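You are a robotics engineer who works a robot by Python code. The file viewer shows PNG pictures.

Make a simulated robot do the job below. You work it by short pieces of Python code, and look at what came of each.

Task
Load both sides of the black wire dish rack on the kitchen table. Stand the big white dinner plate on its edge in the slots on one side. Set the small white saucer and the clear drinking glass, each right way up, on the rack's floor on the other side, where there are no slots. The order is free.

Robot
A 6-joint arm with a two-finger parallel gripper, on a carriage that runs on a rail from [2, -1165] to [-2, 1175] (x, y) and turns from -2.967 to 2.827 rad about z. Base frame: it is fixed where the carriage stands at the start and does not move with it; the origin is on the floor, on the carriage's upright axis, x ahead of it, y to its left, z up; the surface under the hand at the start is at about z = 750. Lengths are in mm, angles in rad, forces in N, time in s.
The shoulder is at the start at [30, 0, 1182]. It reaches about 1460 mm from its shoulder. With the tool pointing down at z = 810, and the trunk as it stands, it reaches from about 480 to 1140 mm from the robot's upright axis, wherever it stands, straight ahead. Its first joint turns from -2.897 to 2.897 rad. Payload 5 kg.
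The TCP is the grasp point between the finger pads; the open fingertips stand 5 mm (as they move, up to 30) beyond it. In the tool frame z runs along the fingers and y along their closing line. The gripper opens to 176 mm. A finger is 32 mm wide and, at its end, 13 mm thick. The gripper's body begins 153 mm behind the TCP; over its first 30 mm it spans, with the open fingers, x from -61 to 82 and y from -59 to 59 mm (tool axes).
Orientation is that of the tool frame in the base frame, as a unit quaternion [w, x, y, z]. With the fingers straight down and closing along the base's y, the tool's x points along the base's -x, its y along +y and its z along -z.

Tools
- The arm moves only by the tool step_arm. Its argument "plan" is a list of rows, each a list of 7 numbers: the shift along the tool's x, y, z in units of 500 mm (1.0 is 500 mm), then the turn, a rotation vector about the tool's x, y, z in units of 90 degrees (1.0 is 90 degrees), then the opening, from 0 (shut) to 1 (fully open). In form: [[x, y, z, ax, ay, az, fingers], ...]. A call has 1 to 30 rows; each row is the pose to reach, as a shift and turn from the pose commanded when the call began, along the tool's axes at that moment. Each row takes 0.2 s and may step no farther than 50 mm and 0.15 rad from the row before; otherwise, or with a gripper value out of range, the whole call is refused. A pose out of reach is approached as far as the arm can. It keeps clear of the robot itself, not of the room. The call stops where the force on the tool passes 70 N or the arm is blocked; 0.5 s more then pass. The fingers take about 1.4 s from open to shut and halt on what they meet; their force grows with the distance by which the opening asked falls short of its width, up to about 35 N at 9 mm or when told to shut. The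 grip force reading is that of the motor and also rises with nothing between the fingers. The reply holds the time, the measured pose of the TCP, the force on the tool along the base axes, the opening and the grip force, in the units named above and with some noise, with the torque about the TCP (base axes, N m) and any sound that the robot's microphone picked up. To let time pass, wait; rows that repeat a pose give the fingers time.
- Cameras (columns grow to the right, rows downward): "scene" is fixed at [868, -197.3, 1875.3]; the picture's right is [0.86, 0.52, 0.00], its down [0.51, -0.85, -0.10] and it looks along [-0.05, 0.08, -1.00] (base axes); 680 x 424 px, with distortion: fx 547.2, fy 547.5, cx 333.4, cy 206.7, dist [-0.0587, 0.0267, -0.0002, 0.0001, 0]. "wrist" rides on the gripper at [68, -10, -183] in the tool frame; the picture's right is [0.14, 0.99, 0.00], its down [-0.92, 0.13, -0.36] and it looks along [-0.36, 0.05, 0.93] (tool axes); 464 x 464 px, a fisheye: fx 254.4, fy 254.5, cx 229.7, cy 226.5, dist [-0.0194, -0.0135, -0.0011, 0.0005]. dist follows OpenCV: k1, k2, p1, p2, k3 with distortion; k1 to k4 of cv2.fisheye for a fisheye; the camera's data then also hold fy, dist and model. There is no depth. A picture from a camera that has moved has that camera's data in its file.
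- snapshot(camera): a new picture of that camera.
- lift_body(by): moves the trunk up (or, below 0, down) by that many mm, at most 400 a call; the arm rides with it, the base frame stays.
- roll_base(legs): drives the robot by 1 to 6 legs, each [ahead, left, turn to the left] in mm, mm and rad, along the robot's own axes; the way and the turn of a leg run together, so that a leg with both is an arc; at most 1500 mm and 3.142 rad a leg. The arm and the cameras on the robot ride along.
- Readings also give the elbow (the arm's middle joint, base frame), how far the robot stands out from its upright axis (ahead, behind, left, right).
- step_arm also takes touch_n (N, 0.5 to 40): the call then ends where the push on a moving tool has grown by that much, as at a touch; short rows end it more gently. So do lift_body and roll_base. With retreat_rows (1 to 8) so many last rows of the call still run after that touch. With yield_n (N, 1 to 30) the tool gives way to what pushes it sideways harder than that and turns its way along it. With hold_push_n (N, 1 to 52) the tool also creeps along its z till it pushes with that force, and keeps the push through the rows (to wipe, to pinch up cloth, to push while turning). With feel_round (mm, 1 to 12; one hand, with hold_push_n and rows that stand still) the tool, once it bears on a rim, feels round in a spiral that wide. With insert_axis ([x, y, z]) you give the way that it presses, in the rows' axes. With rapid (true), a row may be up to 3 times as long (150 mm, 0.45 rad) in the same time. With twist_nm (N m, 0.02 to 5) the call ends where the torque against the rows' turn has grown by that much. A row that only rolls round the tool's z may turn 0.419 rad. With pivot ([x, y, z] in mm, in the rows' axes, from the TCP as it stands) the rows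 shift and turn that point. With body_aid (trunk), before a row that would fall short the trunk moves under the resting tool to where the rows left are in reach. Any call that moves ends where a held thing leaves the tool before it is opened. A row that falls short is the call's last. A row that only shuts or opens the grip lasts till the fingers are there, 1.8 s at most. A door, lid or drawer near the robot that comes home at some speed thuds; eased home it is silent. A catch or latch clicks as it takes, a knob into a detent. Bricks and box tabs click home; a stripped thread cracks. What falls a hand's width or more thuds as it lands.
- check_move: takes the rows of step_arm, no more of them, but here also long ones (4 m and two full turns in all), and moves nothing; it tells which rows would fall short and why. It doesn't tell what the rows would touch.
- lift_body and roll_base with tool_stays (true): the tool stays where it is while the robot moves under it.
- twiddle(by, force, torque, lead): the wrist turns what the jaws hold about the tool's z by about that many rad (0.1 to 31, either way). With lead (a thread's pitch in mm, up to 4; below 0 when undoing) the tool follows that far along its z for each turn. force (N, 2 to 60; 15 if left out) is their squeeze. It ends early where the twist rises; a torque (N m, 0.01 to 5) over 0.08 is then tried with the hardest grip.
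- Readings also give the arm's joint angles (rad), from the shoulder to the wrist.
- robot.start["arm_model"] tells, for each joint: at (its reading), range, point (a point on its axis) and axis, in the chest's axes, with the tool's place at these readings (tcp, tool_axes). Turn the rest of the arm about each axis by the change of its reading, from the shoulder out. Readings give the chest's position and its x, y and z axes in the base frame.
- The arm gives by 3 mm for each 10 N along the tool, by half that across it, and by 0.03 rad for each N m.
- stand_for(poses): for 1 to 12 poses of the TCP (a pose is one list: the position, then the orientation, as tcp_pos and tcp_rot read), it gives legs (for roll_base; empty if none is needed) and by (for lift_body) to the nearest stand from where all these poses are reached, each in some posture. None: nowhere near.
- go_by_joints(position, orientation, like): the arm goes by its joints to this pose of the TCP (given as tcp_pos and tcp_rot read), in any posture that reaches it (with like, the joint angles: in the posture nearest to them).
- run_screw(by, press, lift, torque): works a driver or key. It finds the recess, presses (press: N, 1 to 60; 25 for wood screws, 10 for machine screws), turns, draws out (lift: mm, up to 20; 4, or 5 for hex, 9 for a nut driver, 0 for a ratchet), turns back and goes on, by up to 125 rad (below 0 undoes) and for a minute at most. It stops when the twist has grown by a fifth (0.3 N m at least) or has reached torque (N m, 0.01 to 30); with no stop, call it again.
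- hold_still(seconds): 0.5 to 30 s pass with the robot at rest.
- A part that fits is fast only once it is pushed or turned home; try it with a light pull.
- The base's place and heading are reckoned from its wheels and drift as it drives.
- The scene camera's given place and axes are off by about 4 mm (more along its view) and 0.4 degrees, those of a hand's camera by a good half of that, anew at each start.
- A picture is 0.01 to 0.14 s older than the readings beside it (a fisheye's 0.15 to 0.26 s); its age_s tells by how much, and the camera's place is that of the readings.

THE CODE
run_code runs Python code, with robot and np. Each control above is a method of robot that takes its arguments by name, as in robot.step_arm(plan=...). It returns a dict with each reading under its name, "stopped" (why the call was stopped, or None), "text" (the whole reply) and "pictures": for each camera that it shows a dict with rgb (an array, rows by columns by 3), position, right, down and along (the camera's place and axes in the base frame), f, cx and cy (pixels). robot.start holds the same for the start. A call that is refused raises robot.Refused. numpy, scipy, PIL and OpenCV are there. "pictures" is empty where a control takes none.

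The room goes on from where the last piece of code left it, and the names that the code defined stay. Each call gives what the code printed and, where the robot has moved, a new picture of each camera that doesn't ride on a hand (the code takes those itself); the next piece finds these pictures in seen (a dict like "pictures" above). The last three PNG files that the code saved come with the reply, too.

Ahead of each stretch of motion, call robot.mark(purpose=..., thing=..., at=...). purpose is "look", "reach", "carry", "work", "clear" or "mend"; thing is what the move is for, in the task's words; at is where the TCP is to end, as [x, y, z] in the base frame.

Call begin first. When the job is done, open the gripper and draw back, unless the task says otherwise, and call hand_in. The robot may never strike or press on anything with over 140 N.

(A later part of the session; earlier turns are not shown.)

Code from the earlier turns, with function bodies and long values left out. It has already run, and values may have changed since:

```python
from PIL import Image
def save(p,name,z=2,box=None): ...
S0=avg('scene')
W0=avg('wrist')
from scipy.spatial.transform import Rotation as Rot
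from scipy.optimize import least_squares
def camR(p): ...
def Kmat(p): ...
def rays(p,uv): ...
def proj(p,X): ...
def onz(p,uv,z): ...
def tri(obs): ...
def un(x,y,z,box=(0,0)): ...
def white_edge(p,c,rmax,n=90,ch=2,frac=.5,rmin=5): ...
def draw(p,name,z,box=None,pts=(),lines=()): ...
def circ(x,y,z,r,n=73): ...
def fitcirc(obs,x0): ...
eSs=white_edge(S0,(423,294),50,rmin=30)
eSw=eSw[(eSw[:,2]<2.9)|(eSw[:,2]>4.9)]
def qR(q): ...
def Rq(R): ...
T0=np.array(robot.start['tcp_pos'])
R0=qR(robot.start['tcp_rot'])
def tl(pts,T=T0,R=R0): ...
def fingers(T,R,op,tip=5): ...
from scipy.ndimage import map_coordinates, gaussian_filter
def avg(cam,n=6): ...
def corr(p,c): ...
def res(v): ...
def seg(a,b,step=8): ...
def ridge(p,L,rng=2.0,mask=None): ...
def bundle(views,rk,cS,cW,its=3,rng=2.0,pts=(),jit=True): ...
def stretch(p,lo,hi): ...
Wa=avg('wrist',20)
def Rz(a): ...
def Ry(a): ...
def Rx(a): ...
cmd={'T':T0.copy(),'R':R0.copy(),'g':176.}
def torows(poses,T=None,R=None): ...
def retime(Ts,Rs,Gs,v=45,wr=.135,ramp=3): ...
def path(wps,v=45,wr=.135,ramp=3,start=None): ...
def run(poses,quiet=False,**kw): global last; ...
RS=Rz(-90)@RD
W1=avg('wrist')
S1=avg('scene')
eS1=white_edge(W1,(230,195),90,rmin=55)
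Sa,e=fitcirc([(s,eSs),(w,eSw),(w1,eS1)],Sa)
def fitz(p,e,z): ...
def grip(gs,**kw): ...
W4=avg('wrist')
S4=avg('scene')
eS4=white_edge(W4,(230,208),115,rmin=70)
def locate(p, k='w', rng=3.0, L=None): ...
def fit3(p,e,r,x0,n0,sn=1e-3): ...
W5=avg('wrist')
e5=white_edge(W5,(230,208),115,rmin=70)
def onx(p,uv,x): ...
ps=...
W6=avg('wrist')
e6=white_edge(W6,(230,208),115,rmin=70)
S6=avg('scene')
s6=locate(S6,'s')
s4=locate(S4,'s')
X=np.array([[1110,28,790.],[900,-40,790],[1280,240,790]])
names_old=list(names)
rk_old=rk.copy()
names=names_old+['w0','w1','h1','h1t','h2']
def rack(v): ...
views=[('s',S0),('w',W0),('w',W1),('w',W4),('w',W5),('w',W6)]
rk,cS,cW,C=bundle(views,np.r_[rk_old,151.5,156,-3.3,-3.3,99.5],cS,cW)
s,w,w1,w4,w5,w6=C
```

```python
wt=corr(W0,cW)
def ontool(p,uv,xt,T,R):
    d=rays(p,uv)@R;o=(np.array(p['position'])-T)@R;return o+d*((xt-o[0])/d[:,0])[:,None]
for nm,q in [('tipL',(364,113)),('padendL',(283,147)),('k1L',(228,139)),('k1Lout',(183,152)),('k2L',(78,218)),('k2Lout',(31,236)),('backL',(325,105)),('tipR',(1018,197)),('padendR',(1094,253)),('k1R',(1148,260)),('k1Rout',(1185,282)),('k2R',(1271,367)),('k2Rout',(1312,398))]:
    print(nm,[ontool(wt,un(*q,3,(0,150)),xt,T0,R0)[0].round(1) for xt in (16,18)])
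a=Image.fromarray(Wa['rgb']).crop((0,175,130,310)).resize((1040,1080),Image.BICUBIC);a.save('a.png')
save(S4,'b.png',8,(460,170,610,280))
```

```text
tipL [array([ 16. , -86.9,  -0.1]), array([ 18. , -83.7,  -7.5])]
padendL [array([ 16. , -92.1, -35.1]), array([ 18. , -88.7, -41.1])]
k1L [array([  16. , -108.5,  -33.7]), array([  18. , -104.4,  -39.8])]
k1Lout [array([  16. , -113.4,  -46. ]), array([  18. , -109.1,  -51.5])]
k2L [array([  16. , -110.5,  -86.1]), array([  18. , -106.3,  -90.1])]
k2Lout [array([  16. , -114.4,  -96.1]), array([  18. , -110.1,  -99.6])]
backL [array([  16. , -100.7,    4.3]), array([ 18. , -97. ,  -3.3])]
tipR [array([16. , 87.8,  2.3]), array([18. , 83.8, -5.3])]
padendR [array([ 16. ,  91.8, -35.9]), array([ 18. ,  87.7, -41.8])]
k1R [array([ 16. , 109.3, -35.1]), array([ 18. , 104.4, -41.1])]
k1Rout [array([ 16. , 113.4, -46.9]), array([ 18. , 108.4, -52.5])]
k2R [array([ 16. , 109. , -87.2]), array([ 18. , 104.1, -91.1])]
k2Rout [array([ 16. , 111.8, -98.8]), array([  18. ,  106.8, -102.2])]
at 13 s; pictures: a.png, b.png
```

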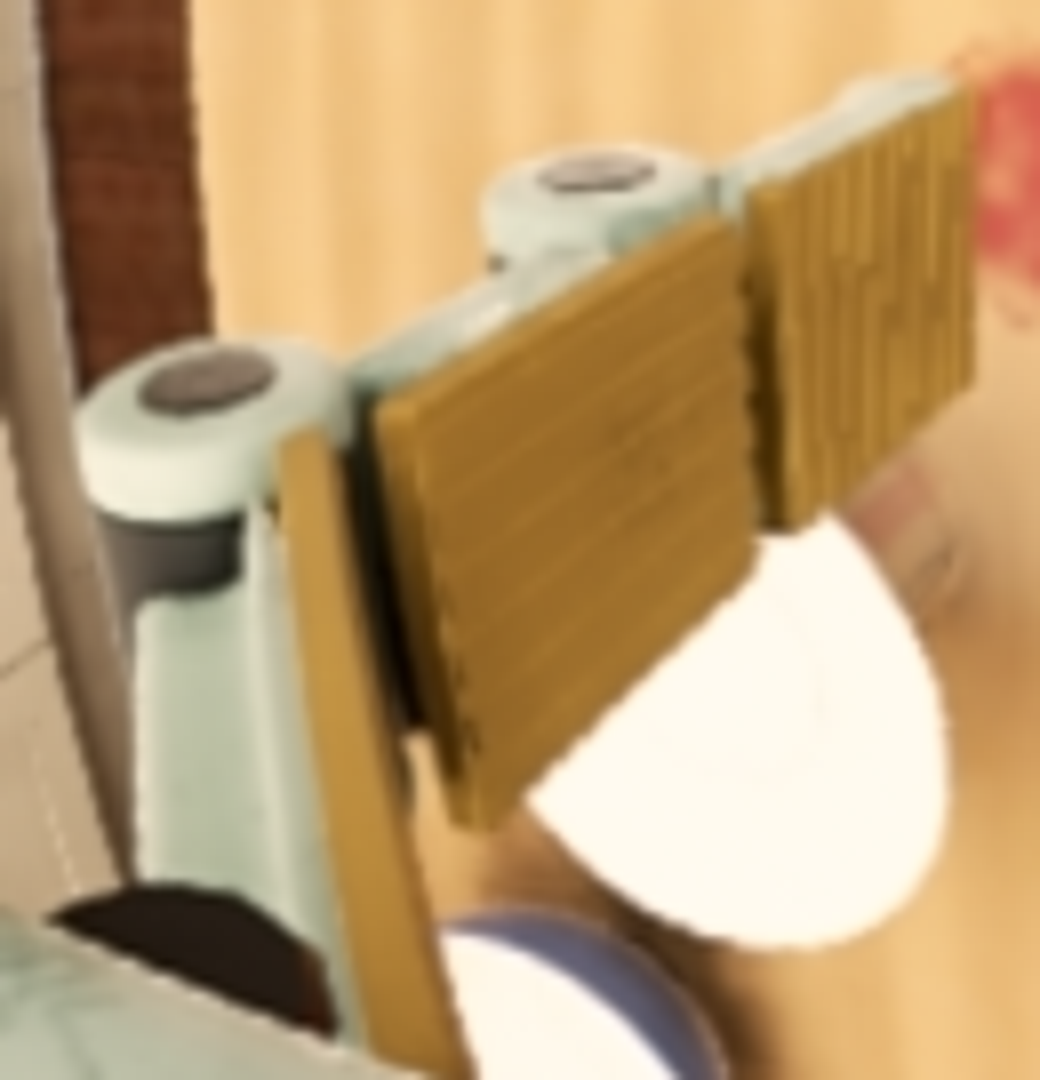

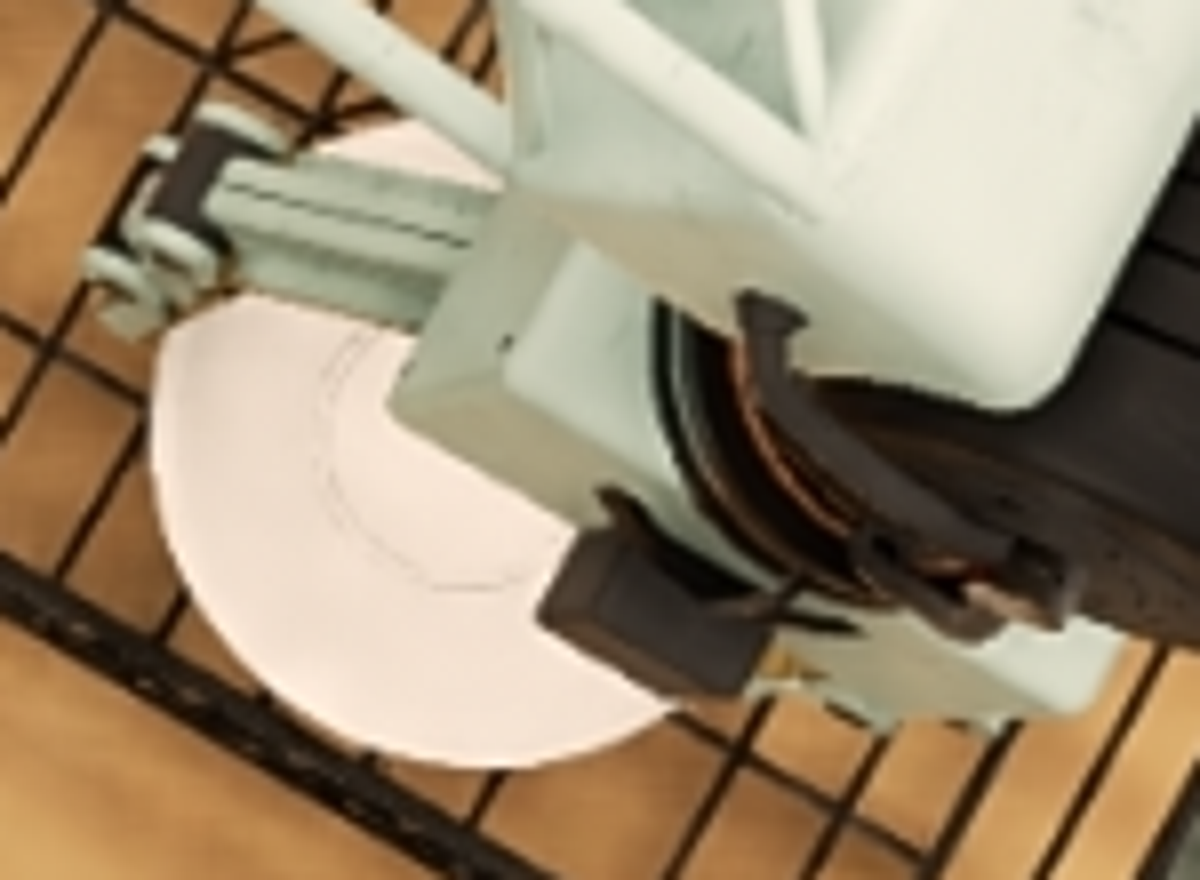

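```python
from scipy.spatial import cKDTree
def rackpts(v):
    d=dict(zip(names,v));L=rack(v);out=[];rad=[]
    Rr=Rz(d['yaw']);ex=[]
    for i in range(12):
        u=d['u%d'%i]
        for sg in(-1,1): ex.append(np.array([[u,sg*138,d['zf']],[u,sg*147,d['zf']+3],[u,sg*150.7,d['zf']+11],[u,sg*d['bt'],d['zt']]]))
        if i<10:
            l=d['lean'];a,b=d['h1'],d['h2'];zh=d['zh']
            ex.append(np.array([[u,a,d['zf']],[u+.85*l,a,zh-11],[u+l,a+3.2,zh-3.2],[u+l,a+11,zh],[u+l,b-11,zh],[u+l,b-3.2,zh-3.2],[u+.85*l,b,zh-11],[u,b,d['zf']]]))
    L=L+[e@Rr.T+[d['x'],d['y'],0] for e in ex]
    for j,l in enumerate(L):
        c=np.r_[0,np.cumsum(np.linalg.norm(np.diff(l,axis=0),axis=1))];t=np.linspace(0,c[-1],int(c[-1]/.8)+2)
        out.append(np.c_[[np.interp(t,c,l[:,k]) for k in range(3)]].T);rad.append(np.full(len(t),2.6 if j<8 else 1.5))
    return np.vstack(out),np.concatenate(rad)
RP,RR=rackpts(rk);tree=cKDTree(RP)
def clr(X):
    d,i=tree.query(X);d=d-RR[i];j=np.argmin(d);return round(float(d[j]),1),RP[i[j]].round(0)
def fingerpts(op,tip):
    pr=np.vstack([seg([0,0],[13,0],14),seg([13,0],[13,-100],80),seg([0,0],[0,-100],60)]+[np.c_[15+9.5*np.cos(np.linspace(0,6.28,40)),z+9.5*np.sin(np.linspace(0,6.28,40))] for z in(-47,-96)])
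    return np.vstack([np.c_[np.full(len(pr),x),sg*(op/2+pr[:,0]),tip+pr[:,1]] for sg in(-1,1) for x in np.linspace(-17,17,12)])
sau=np.vstack([circ(0,0,3+max(0,min(18.5,(75-r)*.5)),r,400) for r in np.arange(75,30,-1.5)])@Ry(1.5).T
def RSp(roll,pitch): return Ry(-pitch)@Rx(roll)@RS
print((RSp(6.7,0)@Ry(1.5))@[0,0,-1])
ps=path([([1113.5,29,813],RSp(17,1),142),([1150,29.7,822],RSp(21,10),142),([1198,29.7,823],RSp(19,17),142)],v=14,wr=.07,ramp=2)
for t,R,g in ps+[([1203,29,z],RSp(ro,17),0) for z,ro in((815,10),(812,7),(810,5),(808,4))]:
    print(np.round(t),clr(tl(sau,t,R)),clr(tl(fingerpts(150,13.5),t,R)))
print(robot.check_move(plan=torows(ps+[([1203,29,806],RSp(5,17),142)]))['text'])
```

```text
[ 0.    -0.143  0.99 ]
[1112.   29.  802.] (-1.0, array([1098.,  102.,  811.])) (15.1, array([1185.,   14.,  769.]))
[1112.   29.  806.] (-0.4, array([1099.,  102.,  820.])) (17.6, array([1185.,   15.,  769.]))
[1113.   29.  811.] (0.5, array([1100.,  102.,  829.])) (22.2, array([1035.,   16.,  769.]))
[1117.   29.  816.] (2.9, array([1100.,  103.,  835.])) (22.5, array([1035.,   17.,  769.]))
[1128.   29.  819.] (4.7, array([1131.,  106.,  841.])) (22.1, array([1035.,   18.,  769.]))
[1140.   30.  821.] (5.9, array([1131.,  106.,  841.])) (20.1, array([1065.,   19.,  769.]))
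[1154.   30.  822.] (5.7, array([1155.,  -46.,  790.])) (17.5, array([1065.,   19.,  769.]))
[1167.   30.  823.] (6.5, array([1185.,  -46.,  794.])) (15.8, array([1095.,   19.,  769.]))
[1180.   30.  823.] (5.2, array([1161.,  106.,  841.])) (12.6, array([1095.,   19.,  769.]))
[1193.   30.  823.] (5.7, array([1161.,  103.,  835.])) (12.4, array([1125.,   18.,  769.]))
[1198.   30.  823.] (5.0, array([1191.,  106.,  841.])) (9.5, array([1297.,    4.,  870.]))
[1203   29  815] (-1.2, array([1189.,  102.,  823.])) (3.1, array([1125.,   15.,  769.]))
[1203   29  812] (-0.9, array([1189.,  103.,  816.])) (1.0, array([1125.,   14.,  769.]))
[1203   29  810] (-1.0, array([1188.,  103.,  811.])) (-0.4, array([1125.,   13.,  769.]))
[1203   29  808] (-1.4, array([1188.,  103.,  808.])) (-1.2, array([1125.,   22.,  769.]))
every row is in reach
at 13 s; pictures: scene
```

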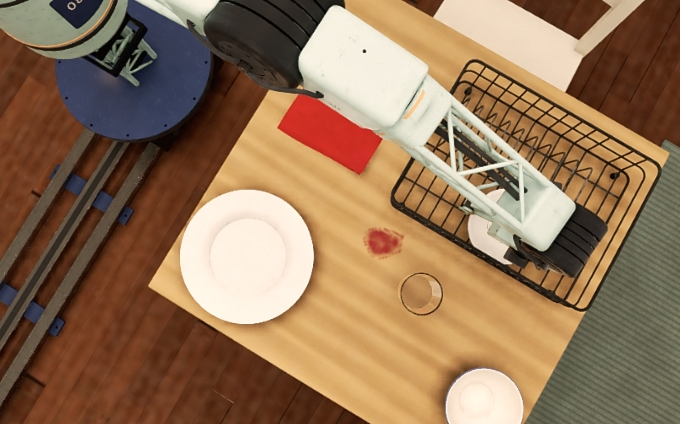

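```python
robot.mark(purpose='carry',thing='small white saucer',at=[1205,29,805])
ps=path([([1113.5,29,813],RSp(17,1),142),([1150,29.7,822],RSp(21,9),142),([1199,29.7,821],RSp(19,15),142)],v=14,wr=.07,ramp=2)
r=run(ps)
W7=avg('wrist');w7=locate(W7)
e7=white_edge(W7,(230,208),115,rmin=70)
print(fit3(w7,e7,75.3,cmd['T'],-cmd['R'][:,2],3.))
draw(w7,'a.png',3,(0,0,464,380),lines=rack(rk))
```

```text
time_s: 16.1
tcp_pos: [1198.3, 29.8, 820.7]
tcp_rot: [-0.023, 0.677, 0.707, 0.204]
contact_force: [0.3, 0.4, -1.4]
moment: [-0.01, -0.03, -0.06]
opening: 149.3
grip_force: 23.2
joint angles: [0.072, 1.347, 0.0, 0.653, 0.426, 0.951, 1.239]
elbow: [672.0, -44.5, 1279.1]
joints allow a turn about the tool's z of: [1.745, -4.189]
trunk travel left (down, up): [-149.0, 201.0]
robot x, y, heading: [-2.8, -2.2, -0.003]
stands out: [1291.0, 247.0, 1405.0, 1395.0]
chest position: [0.5, -0.1, 1181.6]
chest axes: [[1.0, 0.0, -0.0001], [0.0, 1.0, 0.0], [0.0001, 0.0, 1.0]]
err [-0.7  0.1 -0.3] [-0.362  0.094 -0.071]
loc 338 [ 0.128 -0.437 -0.036  0.109  2.342  0.573]
(array([1197.786,   28.321,  819.99 ]), array([-0.217, -0.339,  0.915]), np.float64(0.2097827942428719))
at 16 s; pictures: scene, a.png
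```

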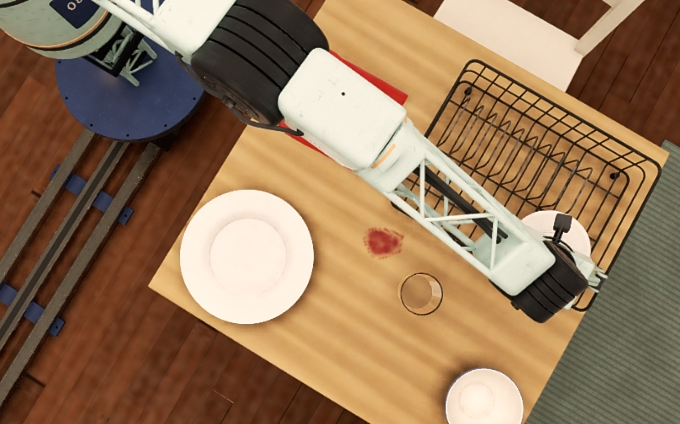

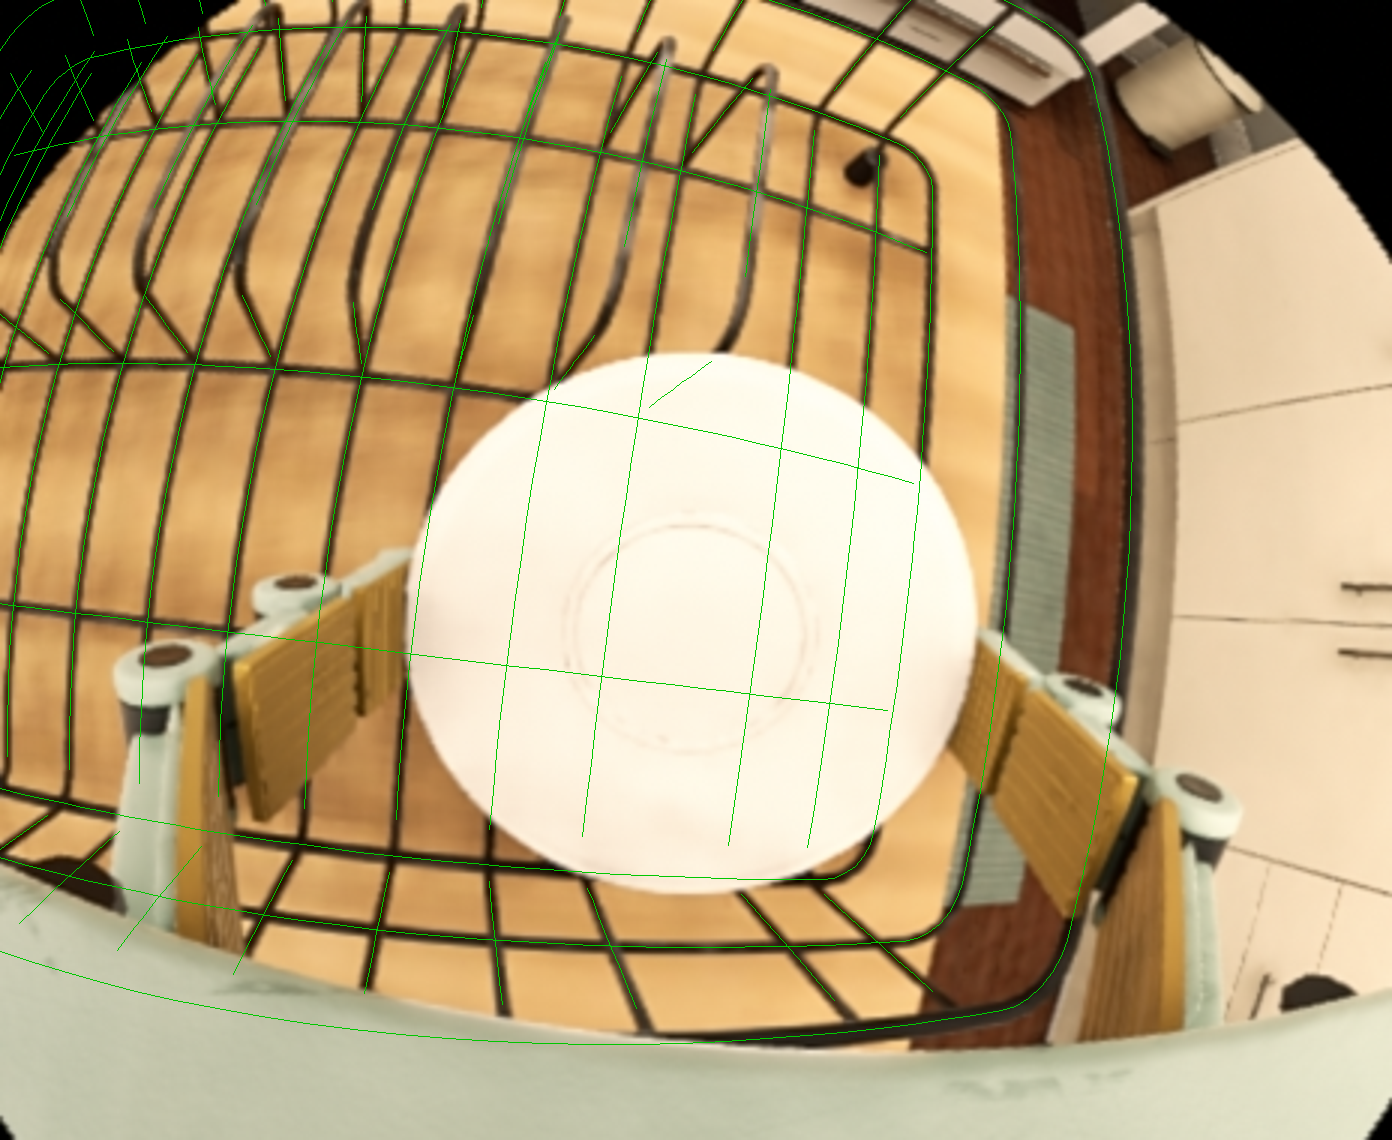

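```python
ps=path([([1205,29.6,813],RSp(12,15.5),142),([1206,29.6,808],RSp(4,15.3),142),([1206,29.6,800],RSp(2,15),142)],v=4,wr=.045,ramp=1)
print(len(ps));r=run(ps,touch_n=4)
W8=avg('wrist');w8=locate(W8)
e8=white_edge(W8,(230,208),115,rmin=70)
print(fit3(w8,e8,75.3,cmd['T'],-cmd['R'][:,2],3.))
draw(w8,'a.png',3,(0,0,464,380),lines=rack(rk))
```

```text
9
STOPPED stopped in row 4: the force on the tool changed by as much as was asked; the commanded pose now lies on the row's line, as far along as the tool got
time_s: 17.4
tcp_pos: [1201.9, 28.5, 815.0]
tcp_rot: [0.011, 0.687, 0.705, 0.176]
contact_force: [0.7, 0.1, -2.4]
moment: [0.01, -0.04, 0.01]
opening: 149.3
grip_force: 23.0
joint angles: [0.044, 1.337, 0.0, 0.674, 0.316, 0.897, 1.332]
elbow: [671.2, -28.8, 1287.6]
joints allow a turn about the tool's z of: [1.571, -4.363]
trunk travel left (down, up): [-149.0, 201.0]
robot x, y, heading: [-2.8, -2.2, -0.003]
stands out: [1294.0, 247.0, 1405.0, 1395.0]
chest position: [0.5, -0.2, 1181.6]
chest axes: [[1.0, 0.0, -0.0001], [0.0, 1.0, 0.0001], [0.0001, -0.0001, 1.0]]
stopped in row 4: the force on the tool changed by as much as was asked; the commanded pose now lies on the row's line, as far along as the tool got
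err [0. 0. 0.] [0. 0. 0.]
loc 274 [-0.191  0.019 -0.218 -0.203  1.836 -1.687]
(array([1202.039,   27.553,  816.483]), array([-0.236, -0.249,  0.939]), np.float64(0.21772411396904132))
at 17 s; pictures: scene, a.png
```

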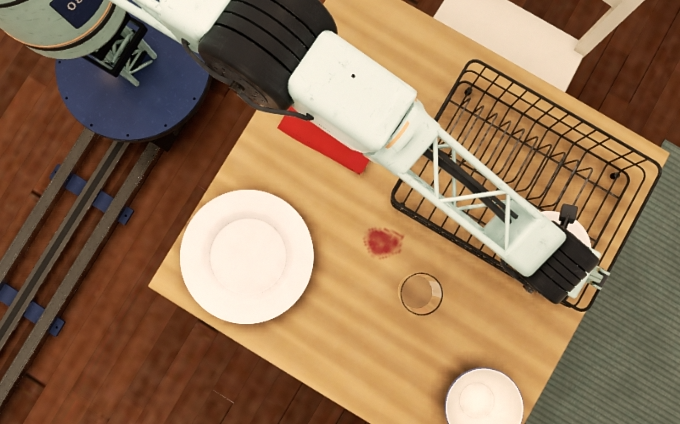

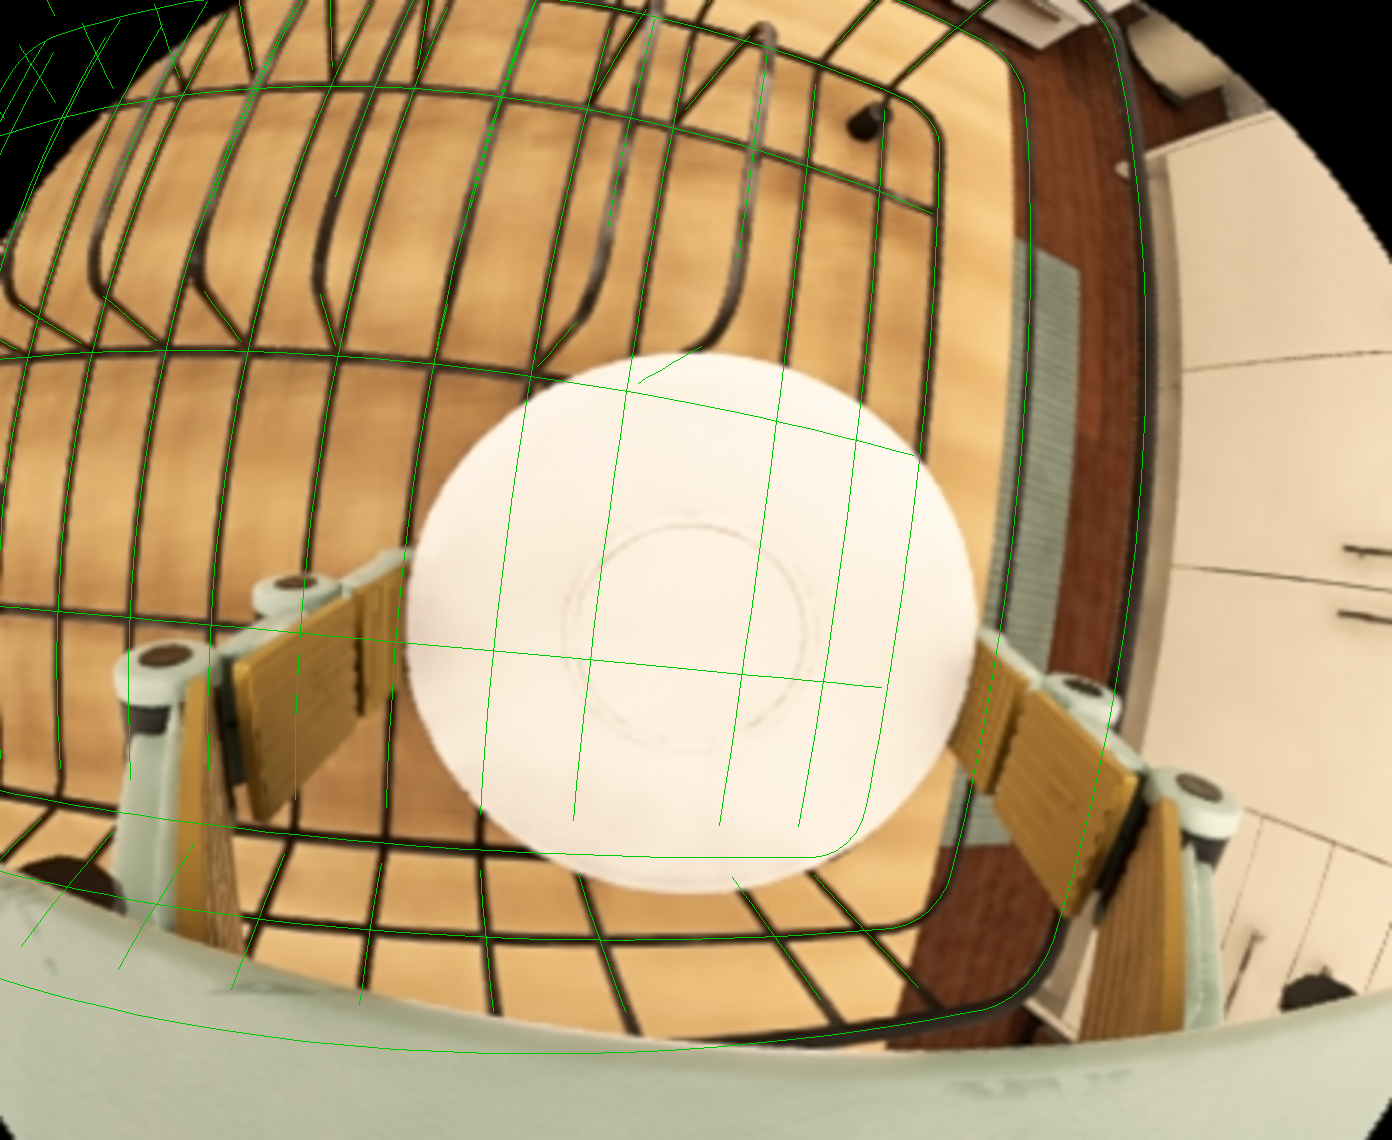

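```python
def rp(R):
    z=R[:,2];return round(np.degrees(np.arcsin(z[1])),1),round(np.degrees(np.arctan2(z[0],-z[2])),1)
for t,R,g in ps: print(t,rp(R))
print('now',rp(cmd['R']))
def rackpose(p,k='s',d0=(0,0,0),rng=3.):
    c=corr(p,cS if k=='s' else cW);d=np.array(d0,float)
    def mk(d): v=rk.copy();v[:3]+=d;return rack(v)
    for it in range(3):
        i,q,n=ridge(c,mk(d),rng if it==0 else 1.5)
        d=least_squares(lambda d:((proj(c,np.vstack(mk(d))[i])-q)*n).sum(1)/.4,d,loss='cauchy').x
    return d
S8=avg('scene')
for p in(S0,S1,S4,S6,S8): print(rackpose(p))
save(S8,'a.png',10,(540,220,640,320))
```

```text
[1200.645   29.671  819.115] (np.float64(17.6), np.float64(15.2))
[1202.842   29.632  816.518] (np.float64(15.5), np.float64(15.3))
[1204.548   29.604  814.069] (np.float64(13.2), np.float64(15.5))
[1205.271   29.6    812.133] (np.float64(10.7), np.float64(15.5))
[1205.699   29.6    811.017] (np.float64(8.2), np.float64(15.5))
[1205.951   29.6    809.627] (np.float64(5.6), np.float64(15.4))
[1206.      29.6    806.743] (np.float64(3.5), np.float64(15.2))
[1206.      29.6    802.796] (np.float64(2.6), np.float64(15.1))
[1206.    29.6  800. ] (np.float64(2.0), np.float64(15.0))
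now (np.float64(13.5), np.float64(15.3))
[ 0.     0.005 -0.008]
[-0.01  -0.02  -0.011]
[-0.004 -0.056 -0.022]
[-0.14   0.541 -0.003]
[0.381 0.591 0.089]
at 17 s; pictures: a.png
```

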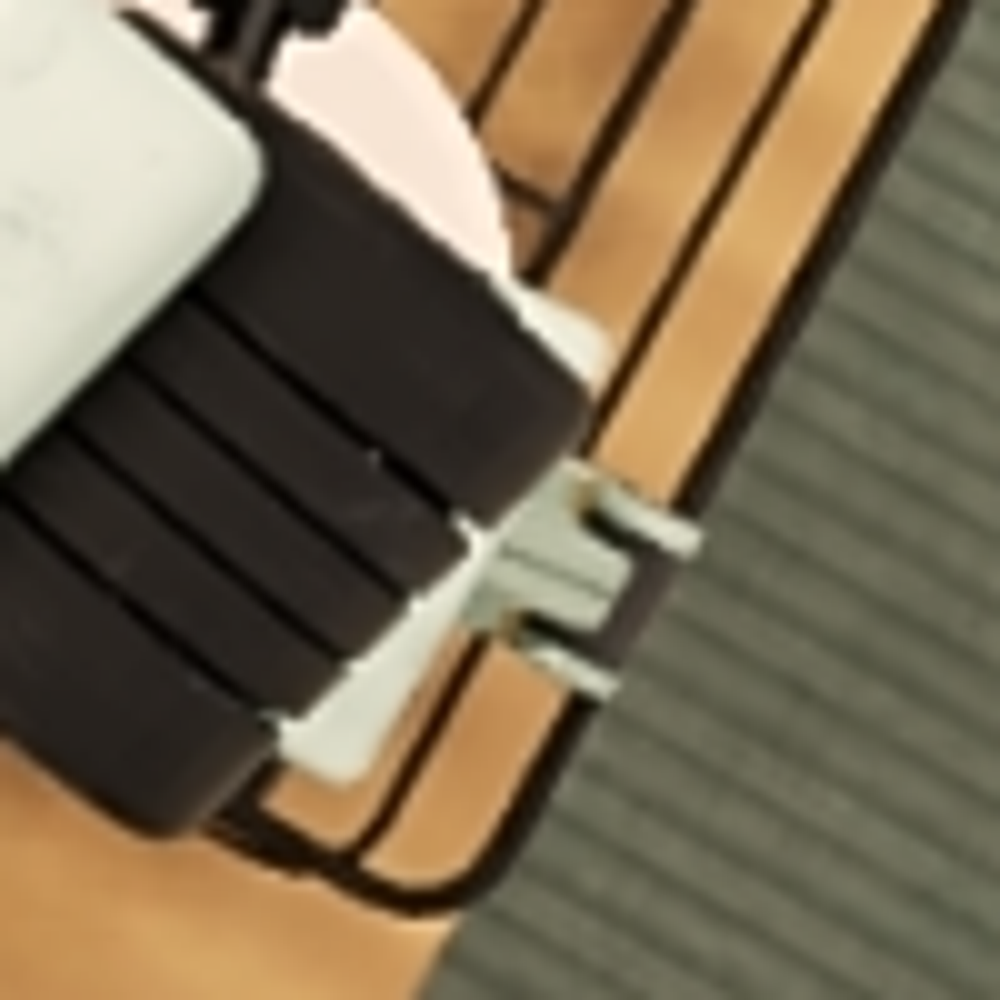

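```python
ps=path([([1202.5,29,812],RSp(9,17.3),142),([1203,29,808],RSp(6.5,17.3),142),([1203,29,802],RSp(6.5,17),142)],v=3,wr=.04,ramp=1)
print(len(ps));r=run(ps,touch_n=4.5)
W9=avg('wrist');w9=locate(W9)
e9=white_edge(W9,(230,208),115,rmin=70)
print(rp(cmd['R']),fit3(w9,e9,75.3,cmd['T'],-cmd['R'][:,2],3.));print(rackpose(avg('scene')))
for t,R,g in ps: print(t,rp(R))
draw(w9,'a.png',3,(0,0,464,380),lines=rack(rk))
```

```text
7
STOPPED stopped in row 5: the force on the tool changed by as much as was asked; the commanded pose now lies on the row's line, as far along as the tool got
time_s: 18.9
tcp_pos: [1203.7, 29.5, 815.2]
tcp_rot: [0.056, 0.688, 0.707, 0.153]
contact_force: [1.4, -0.2, -1.9]
moment: [0.03, -0.04, 0.02]
opening: 149.3
grip_force: 22.4
joint angles: [0.016, 1.307, 0.0, 0.742, 0.199, 0.808, 1.41]
elbow: [670.0, -8.6, 1305.9]
joints allow a turn about the tool's z of: [1.571, -4.363]
trunk travel left (down, up): [-149.0, 201.0]
robot x, y, heading: [-2.8, -2.2, -0.003]
stands out: [1295.0, 247.0, 1405.0, 1395.0]
chest position: [0.5, -0.1, 1181.6]
chest axes: [[1.0, 0.0001, -0.0001], [-0.0001, 1.0, 0.0], [0.0001, 0.0, 1.0]]
stopped in row 5: the force on the tool changed by as much as was asked; the commanded pose now lies on the row's line, as far along as the tool got
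err [0. 0. 0.] [0. 0. 0.]
loc 219 [ 0.14  -0.188  0.09  -0.061  1.869  0.116]
(np.float64(8.0), np.float64(17.0)) (array([1203.076,   28.687,  813.99 ]), array([-0.267, -0.181,  0.946]), np.float64(0.23924652323154755))
[0.331 0.666 0.098]
[1202.022   28.716  814.684] (np.float64(12.3), np.float64(16.1))
[1202.273   28.941  813.36 ] (np.float64(10.4), np.float64(16.9))
[1202.593   29.     811.542] (np.float64(8.5), np.float64(17.4))
[1202.95    29.     809.355] (np.float64(6.8), np.float64(17.4))
[1203.      29.     806.643] (np.float64(6.4), np.float64(17.2))
[1203.      29.     803.923] (np.float64(6.4), np.float64(17.1))
[1203.   29.  802.] (np.float64(6.5), np.float64(17.0))
at 19 s; pictures: scene, a.png
```

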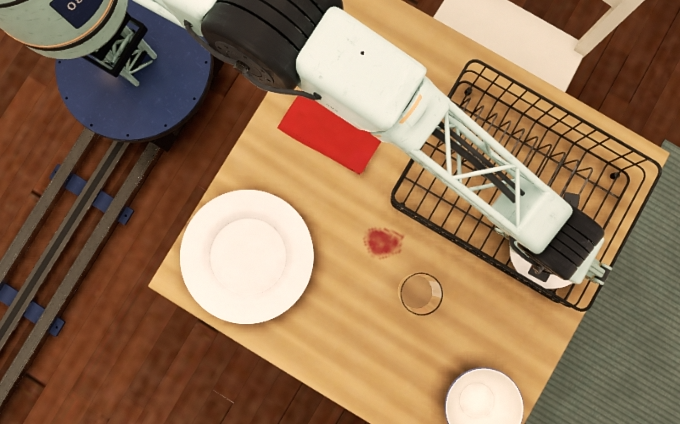

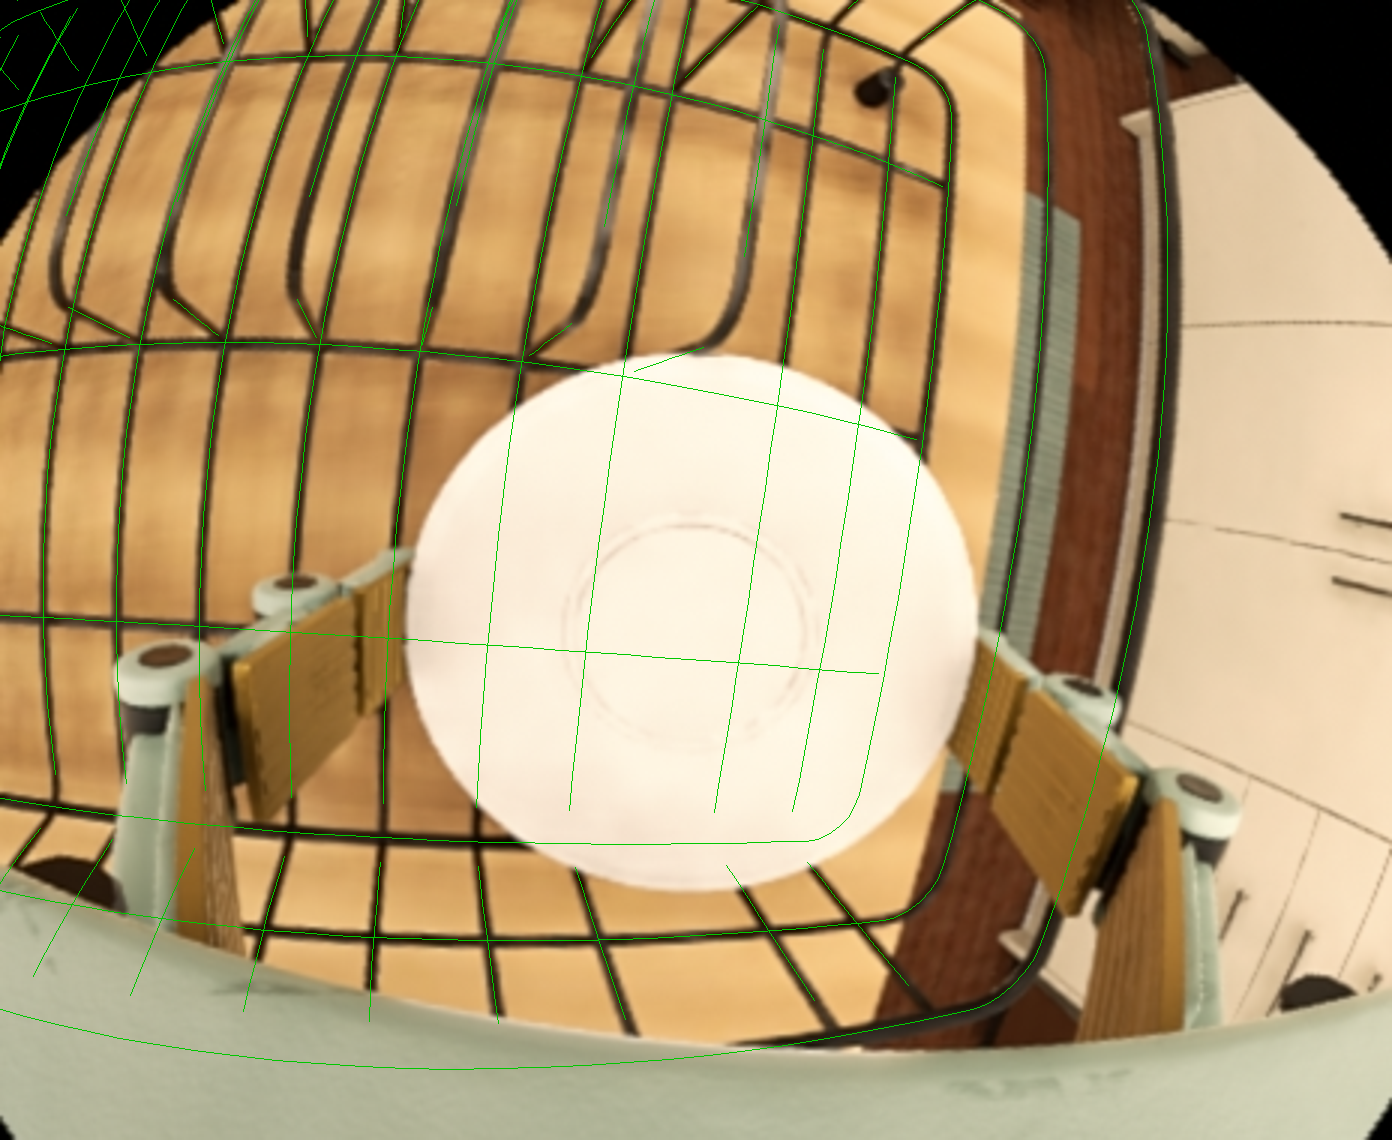

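```python
Tf=[1203.3,28.6,807];Rf=RSp(4,14)
r=run([([1203.5,29.1,812.5],RSp(6.7,16),142),([1203.4,28.8,809.5],RSp(5.2,15),142),(Tf,Rf,142),(Tf,Rf,147),(Tf,Rf,151),(Tf,Rf,155)])
W10=avg('wrist');w10=locate(W10);S10=avg('scene')
e10=white_edge(W10,(230,208),115,rmin=60)
print(rp(cmd['R']),fit3(w10,e10,75.3,[1210,28,790],[0,0,1.],10.));print(rackpose(S10))
save(W10,'a.png',3,(0,0,464,380))
```

```text
time_s: 20.5
tcp_pos: [1204.2, 29.0, 808.4]
tcp_rot: [0.062, 0.697, 0.705, 0.112]
contact_force: [-2.0, 0.1, 3.8]
mean force: [-3.37, 0.46, 2.53]
moment: [-0.07, 0.11, 0.02]
opening: 154.8
grip_force: 0.7
joint angles: [-0.005, 1.353, 0.0, 0.634, 0.089, 0.913, 1.518]
elbow: [675.4, 2.4, 1277.3]
joints allow a turn about the tool's z of: [1.396, -4.538]
trunk travel left (down, up): [-149.0, 201.0]
robot x, y, heading: [-2.8, -2.2, -0.003]
stands out: [1297.0, 247.0, 1405.0, 1395.0]
chest position: [0.1, -0.1, 1181.6]
chest axes: [[1.0, 0.0, 0.0003], [0.0, 1.0, 0.0], [-0.0003, 0.0, 1.0]]
err [0.9 0.4 1.4] [ 0.065 -0.154  0.165]
loc 203 [-0.03   0.011  0.208 -2.477  0.709 -1.611]
(np.float64(4.0), np.float64(14.0)) (array([1208.738,   30.314,  791.709]), array([ 0.012, -0.011,  1.   ]), np.float64(0.20546820094102286))
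[1.58  0.117 0.229]
at 21 s; pictures: scene, a.png
```

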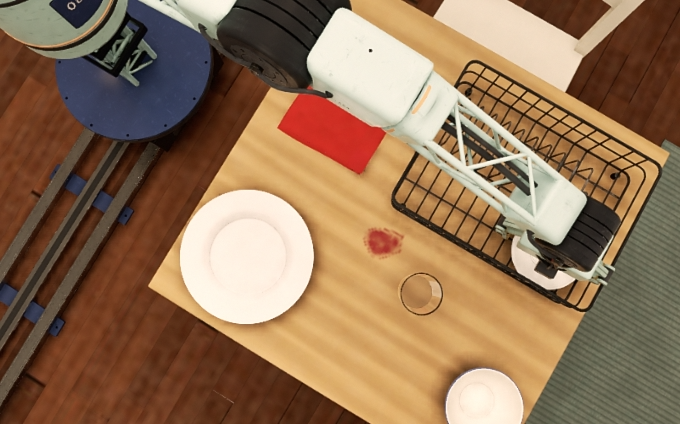

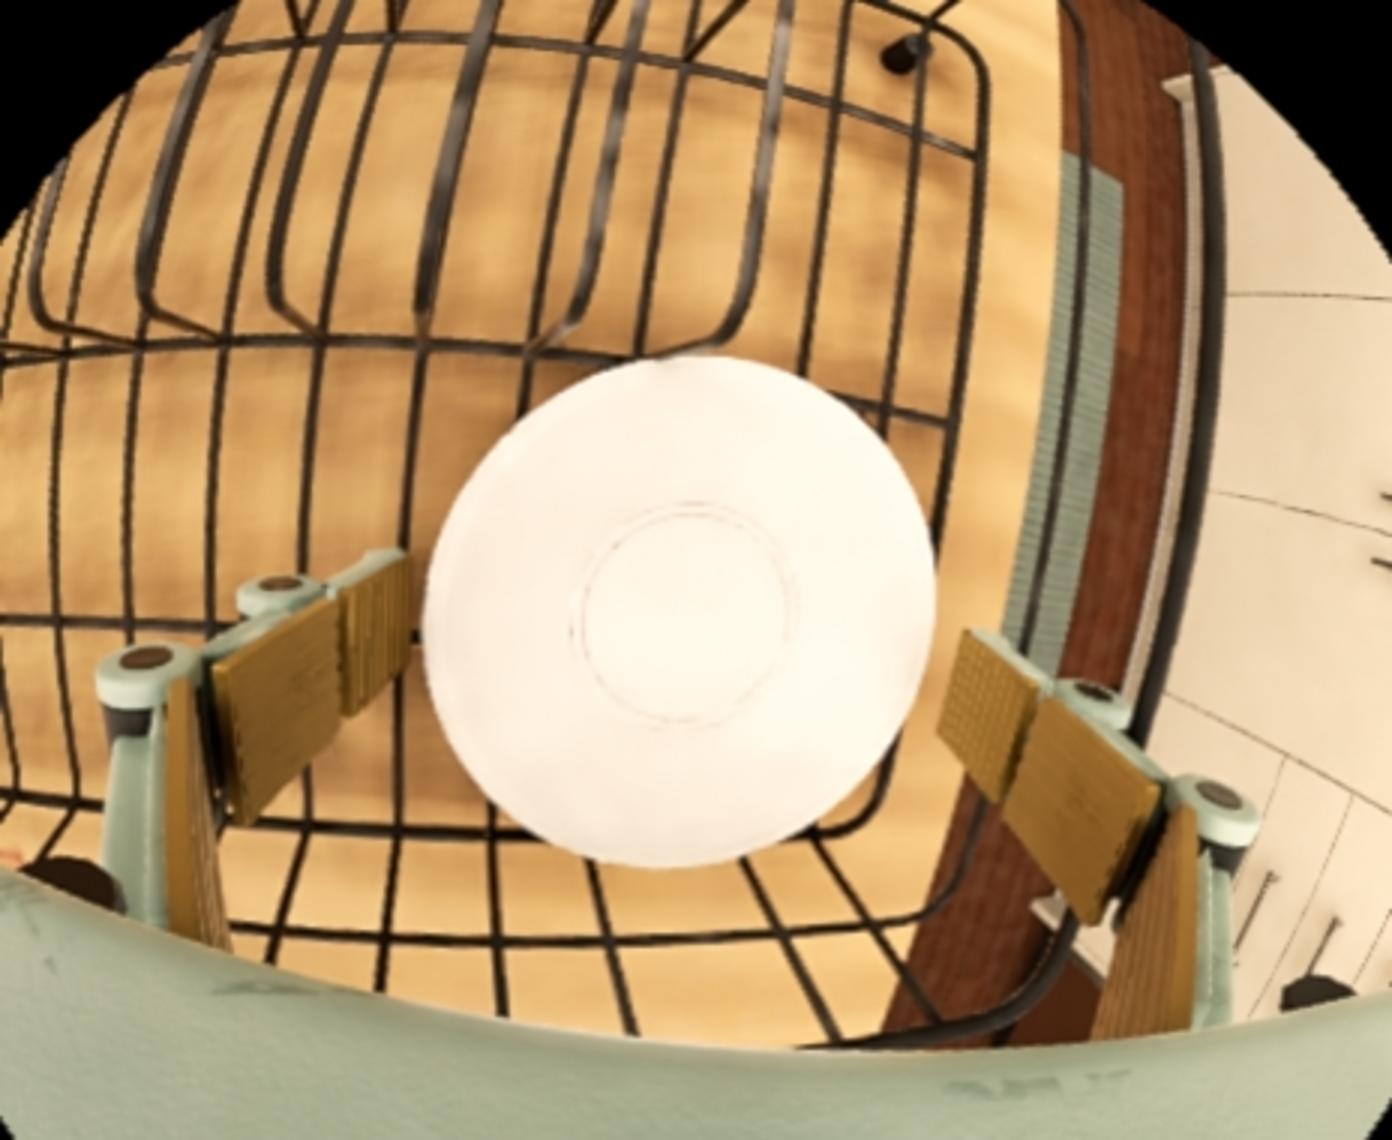

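```python
def ringpts(p,G,rng=4):
    im=gaussian_filter(p['rgb'][...,0].astype(float),.6);L=circ(*G,n=61)[:-1];u=proj(p,L);c=u.mean(0);n=(u-c)/np.linalg.norm(u-c,axis=1)[:,None]
    o=np.arange(-rng,rng,.1);Q=u[:,None]+o[None,:,None]*n[:,None];V=map_coordinates(im,[Q[...,1],Q[...,0]],order=3,mode='nearest');j=V.argmin(1);ar=np.arange(len(u))
    ok=(j>5)&(j<len(o)-5)&(np.minimum(V[:,0],V[:,-1])-V[ar,j]>25);return Q[ar,j][ok]
s10=corr(S10,cS)
g1=ringpts(s10,[1026,-171,840,39],3);g2=np.array([un(*q,3) for q in[(357,985),(375,966),(405,962),(440,969),(470,982),(500,1001),(517,1017)]])
G,e=fitcirc([(s10,g1),(w4,g2)],[1026,-171,840,39]);print(G,e,len(g1))
print(fitcirc([(s,eSs),(w,eSw),(w1,eS1)],Sa))
gl=[circ(*G),circ(G[0],G[1],750,35)]
draw(s10,'a.png',10,(385,260,455,330),g1,gl);draw(w4,'b.png',8,(100,260,200,360),g2,gl)
```

```text
[1027.229 -170.659  838.599   38.519] 0.4785949120947625 59
(array([1027.204, -170.315,  857.65 ,   75.087]), np.float64(0.48554242791347124))
at 21 s; pictures: a.png, b.png
```

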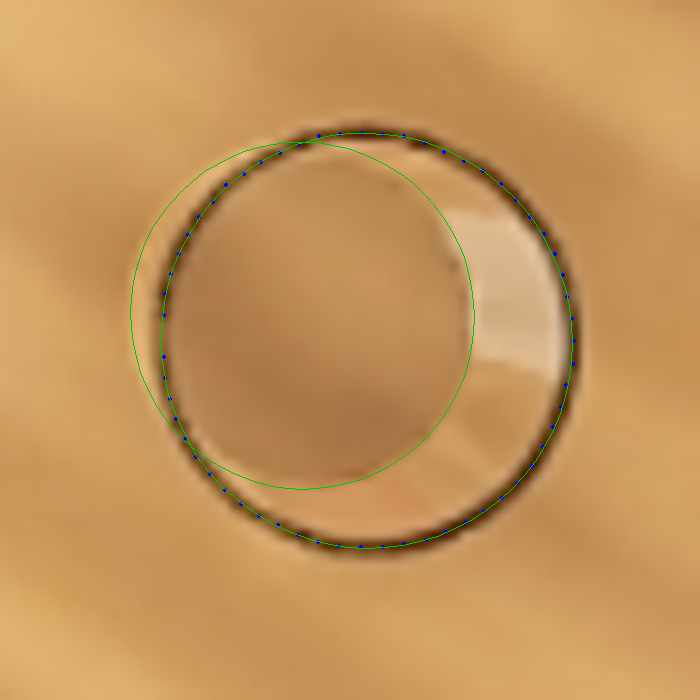

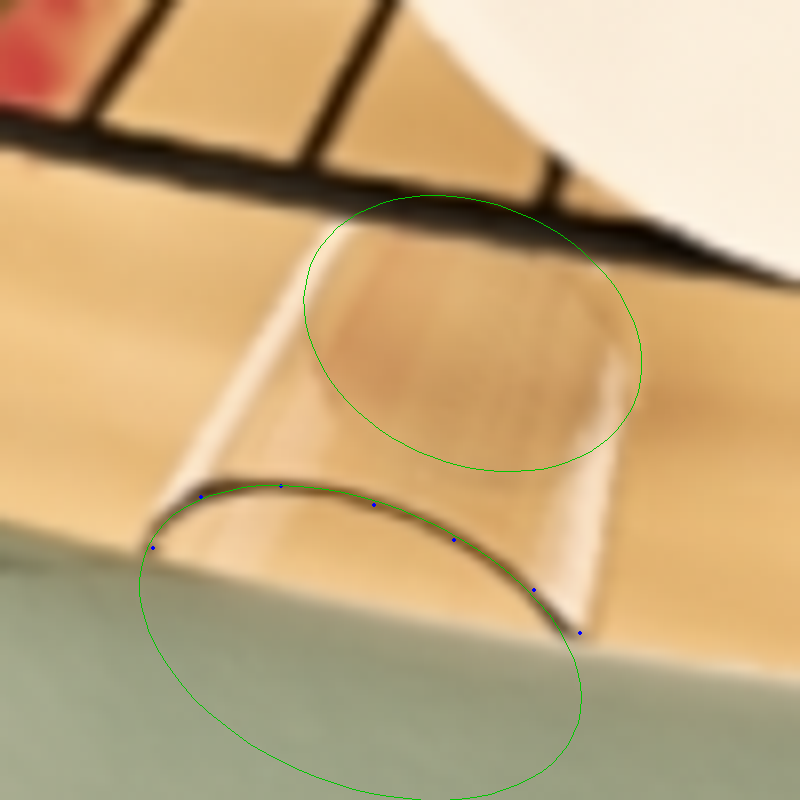

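```python
robot.mark(purpose='clear',thing='small white saucer',at=[1178,23,876])
ps=path([([1198,28,818],RSp(4,14.5),155),([1178,23,876],RSp(3,13),150)],v=22,wr=.07,ramp=2)
print(len(ps));r=run(ps,quiet=True)
if not r['stopped']:
    robot.mark(purpose='reach',thing='clear drinking glass',at=[1027,-171,836])
    ps=path([([1145,0,920],RSp(2,8),135),([1060,-125,922],RSp(0,1),112),([1028,-169,885],RS,106),([1026.7,-170.8,836],RS,104)],v=38,ramp=2)
    print(len(ps));r=run(ps)
W11=avg('wrist');w11=corr(W11,cW);S11=avg('scene')
g3=ringpts(w11,G,7);print(len(g3),fitz(w11,g3,839),fitcirc([(s10,g1),(w11,g3)],G));print(rackpose(S11))
draw(w11,'a.png',3,(0,60,464,380),g3,gl)
```

```text
5
11
time_s: 24.6
tcp_pos: [1025.8, -169.5, 834.3]
tcp_rot: [-0.003, 0.706, 0.708, 0.001]
contact_force: [0.4, -0.4, 0.3]
moment: [0.0, -0.05, 0.02]
opening: 105.6
grip_force: 0.0
joint angles: [0.169, 1.136, 0.0, 1.079, 0.003, 0.93, 1.396]
elbow: [633.1, -102.2, 1414.3]
joints allow a turn about the tool's z of: [1.571, -4.363]
trunk travel left (down, up): [-149.0, 201.0]
robot x, y, heading: [-2.8, -2.2, -0.003]
stands out: [1110.0, 247.0, 1405.0, 1395.0]
chest position: [0.3, -0.1, 1181.7]
chest axes: [[1.0, 0.0, 0.0001], [0.0, 1.0, 0.0], [-0.0001, 0.0, 1.0]]
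err [-0.9  1.3 -1.7] [0.324 0.162 0.162]
60 (array([1027.391, -170.312,   39.05 ]), np.float64(0.15772865148615572)) (array([1027.242, -170.445,  839.211,   38.755]), np.float64(0.36272982460446396))
[1.598 0.153 0.231]
at 25 s; pictures: scene, a.png
```

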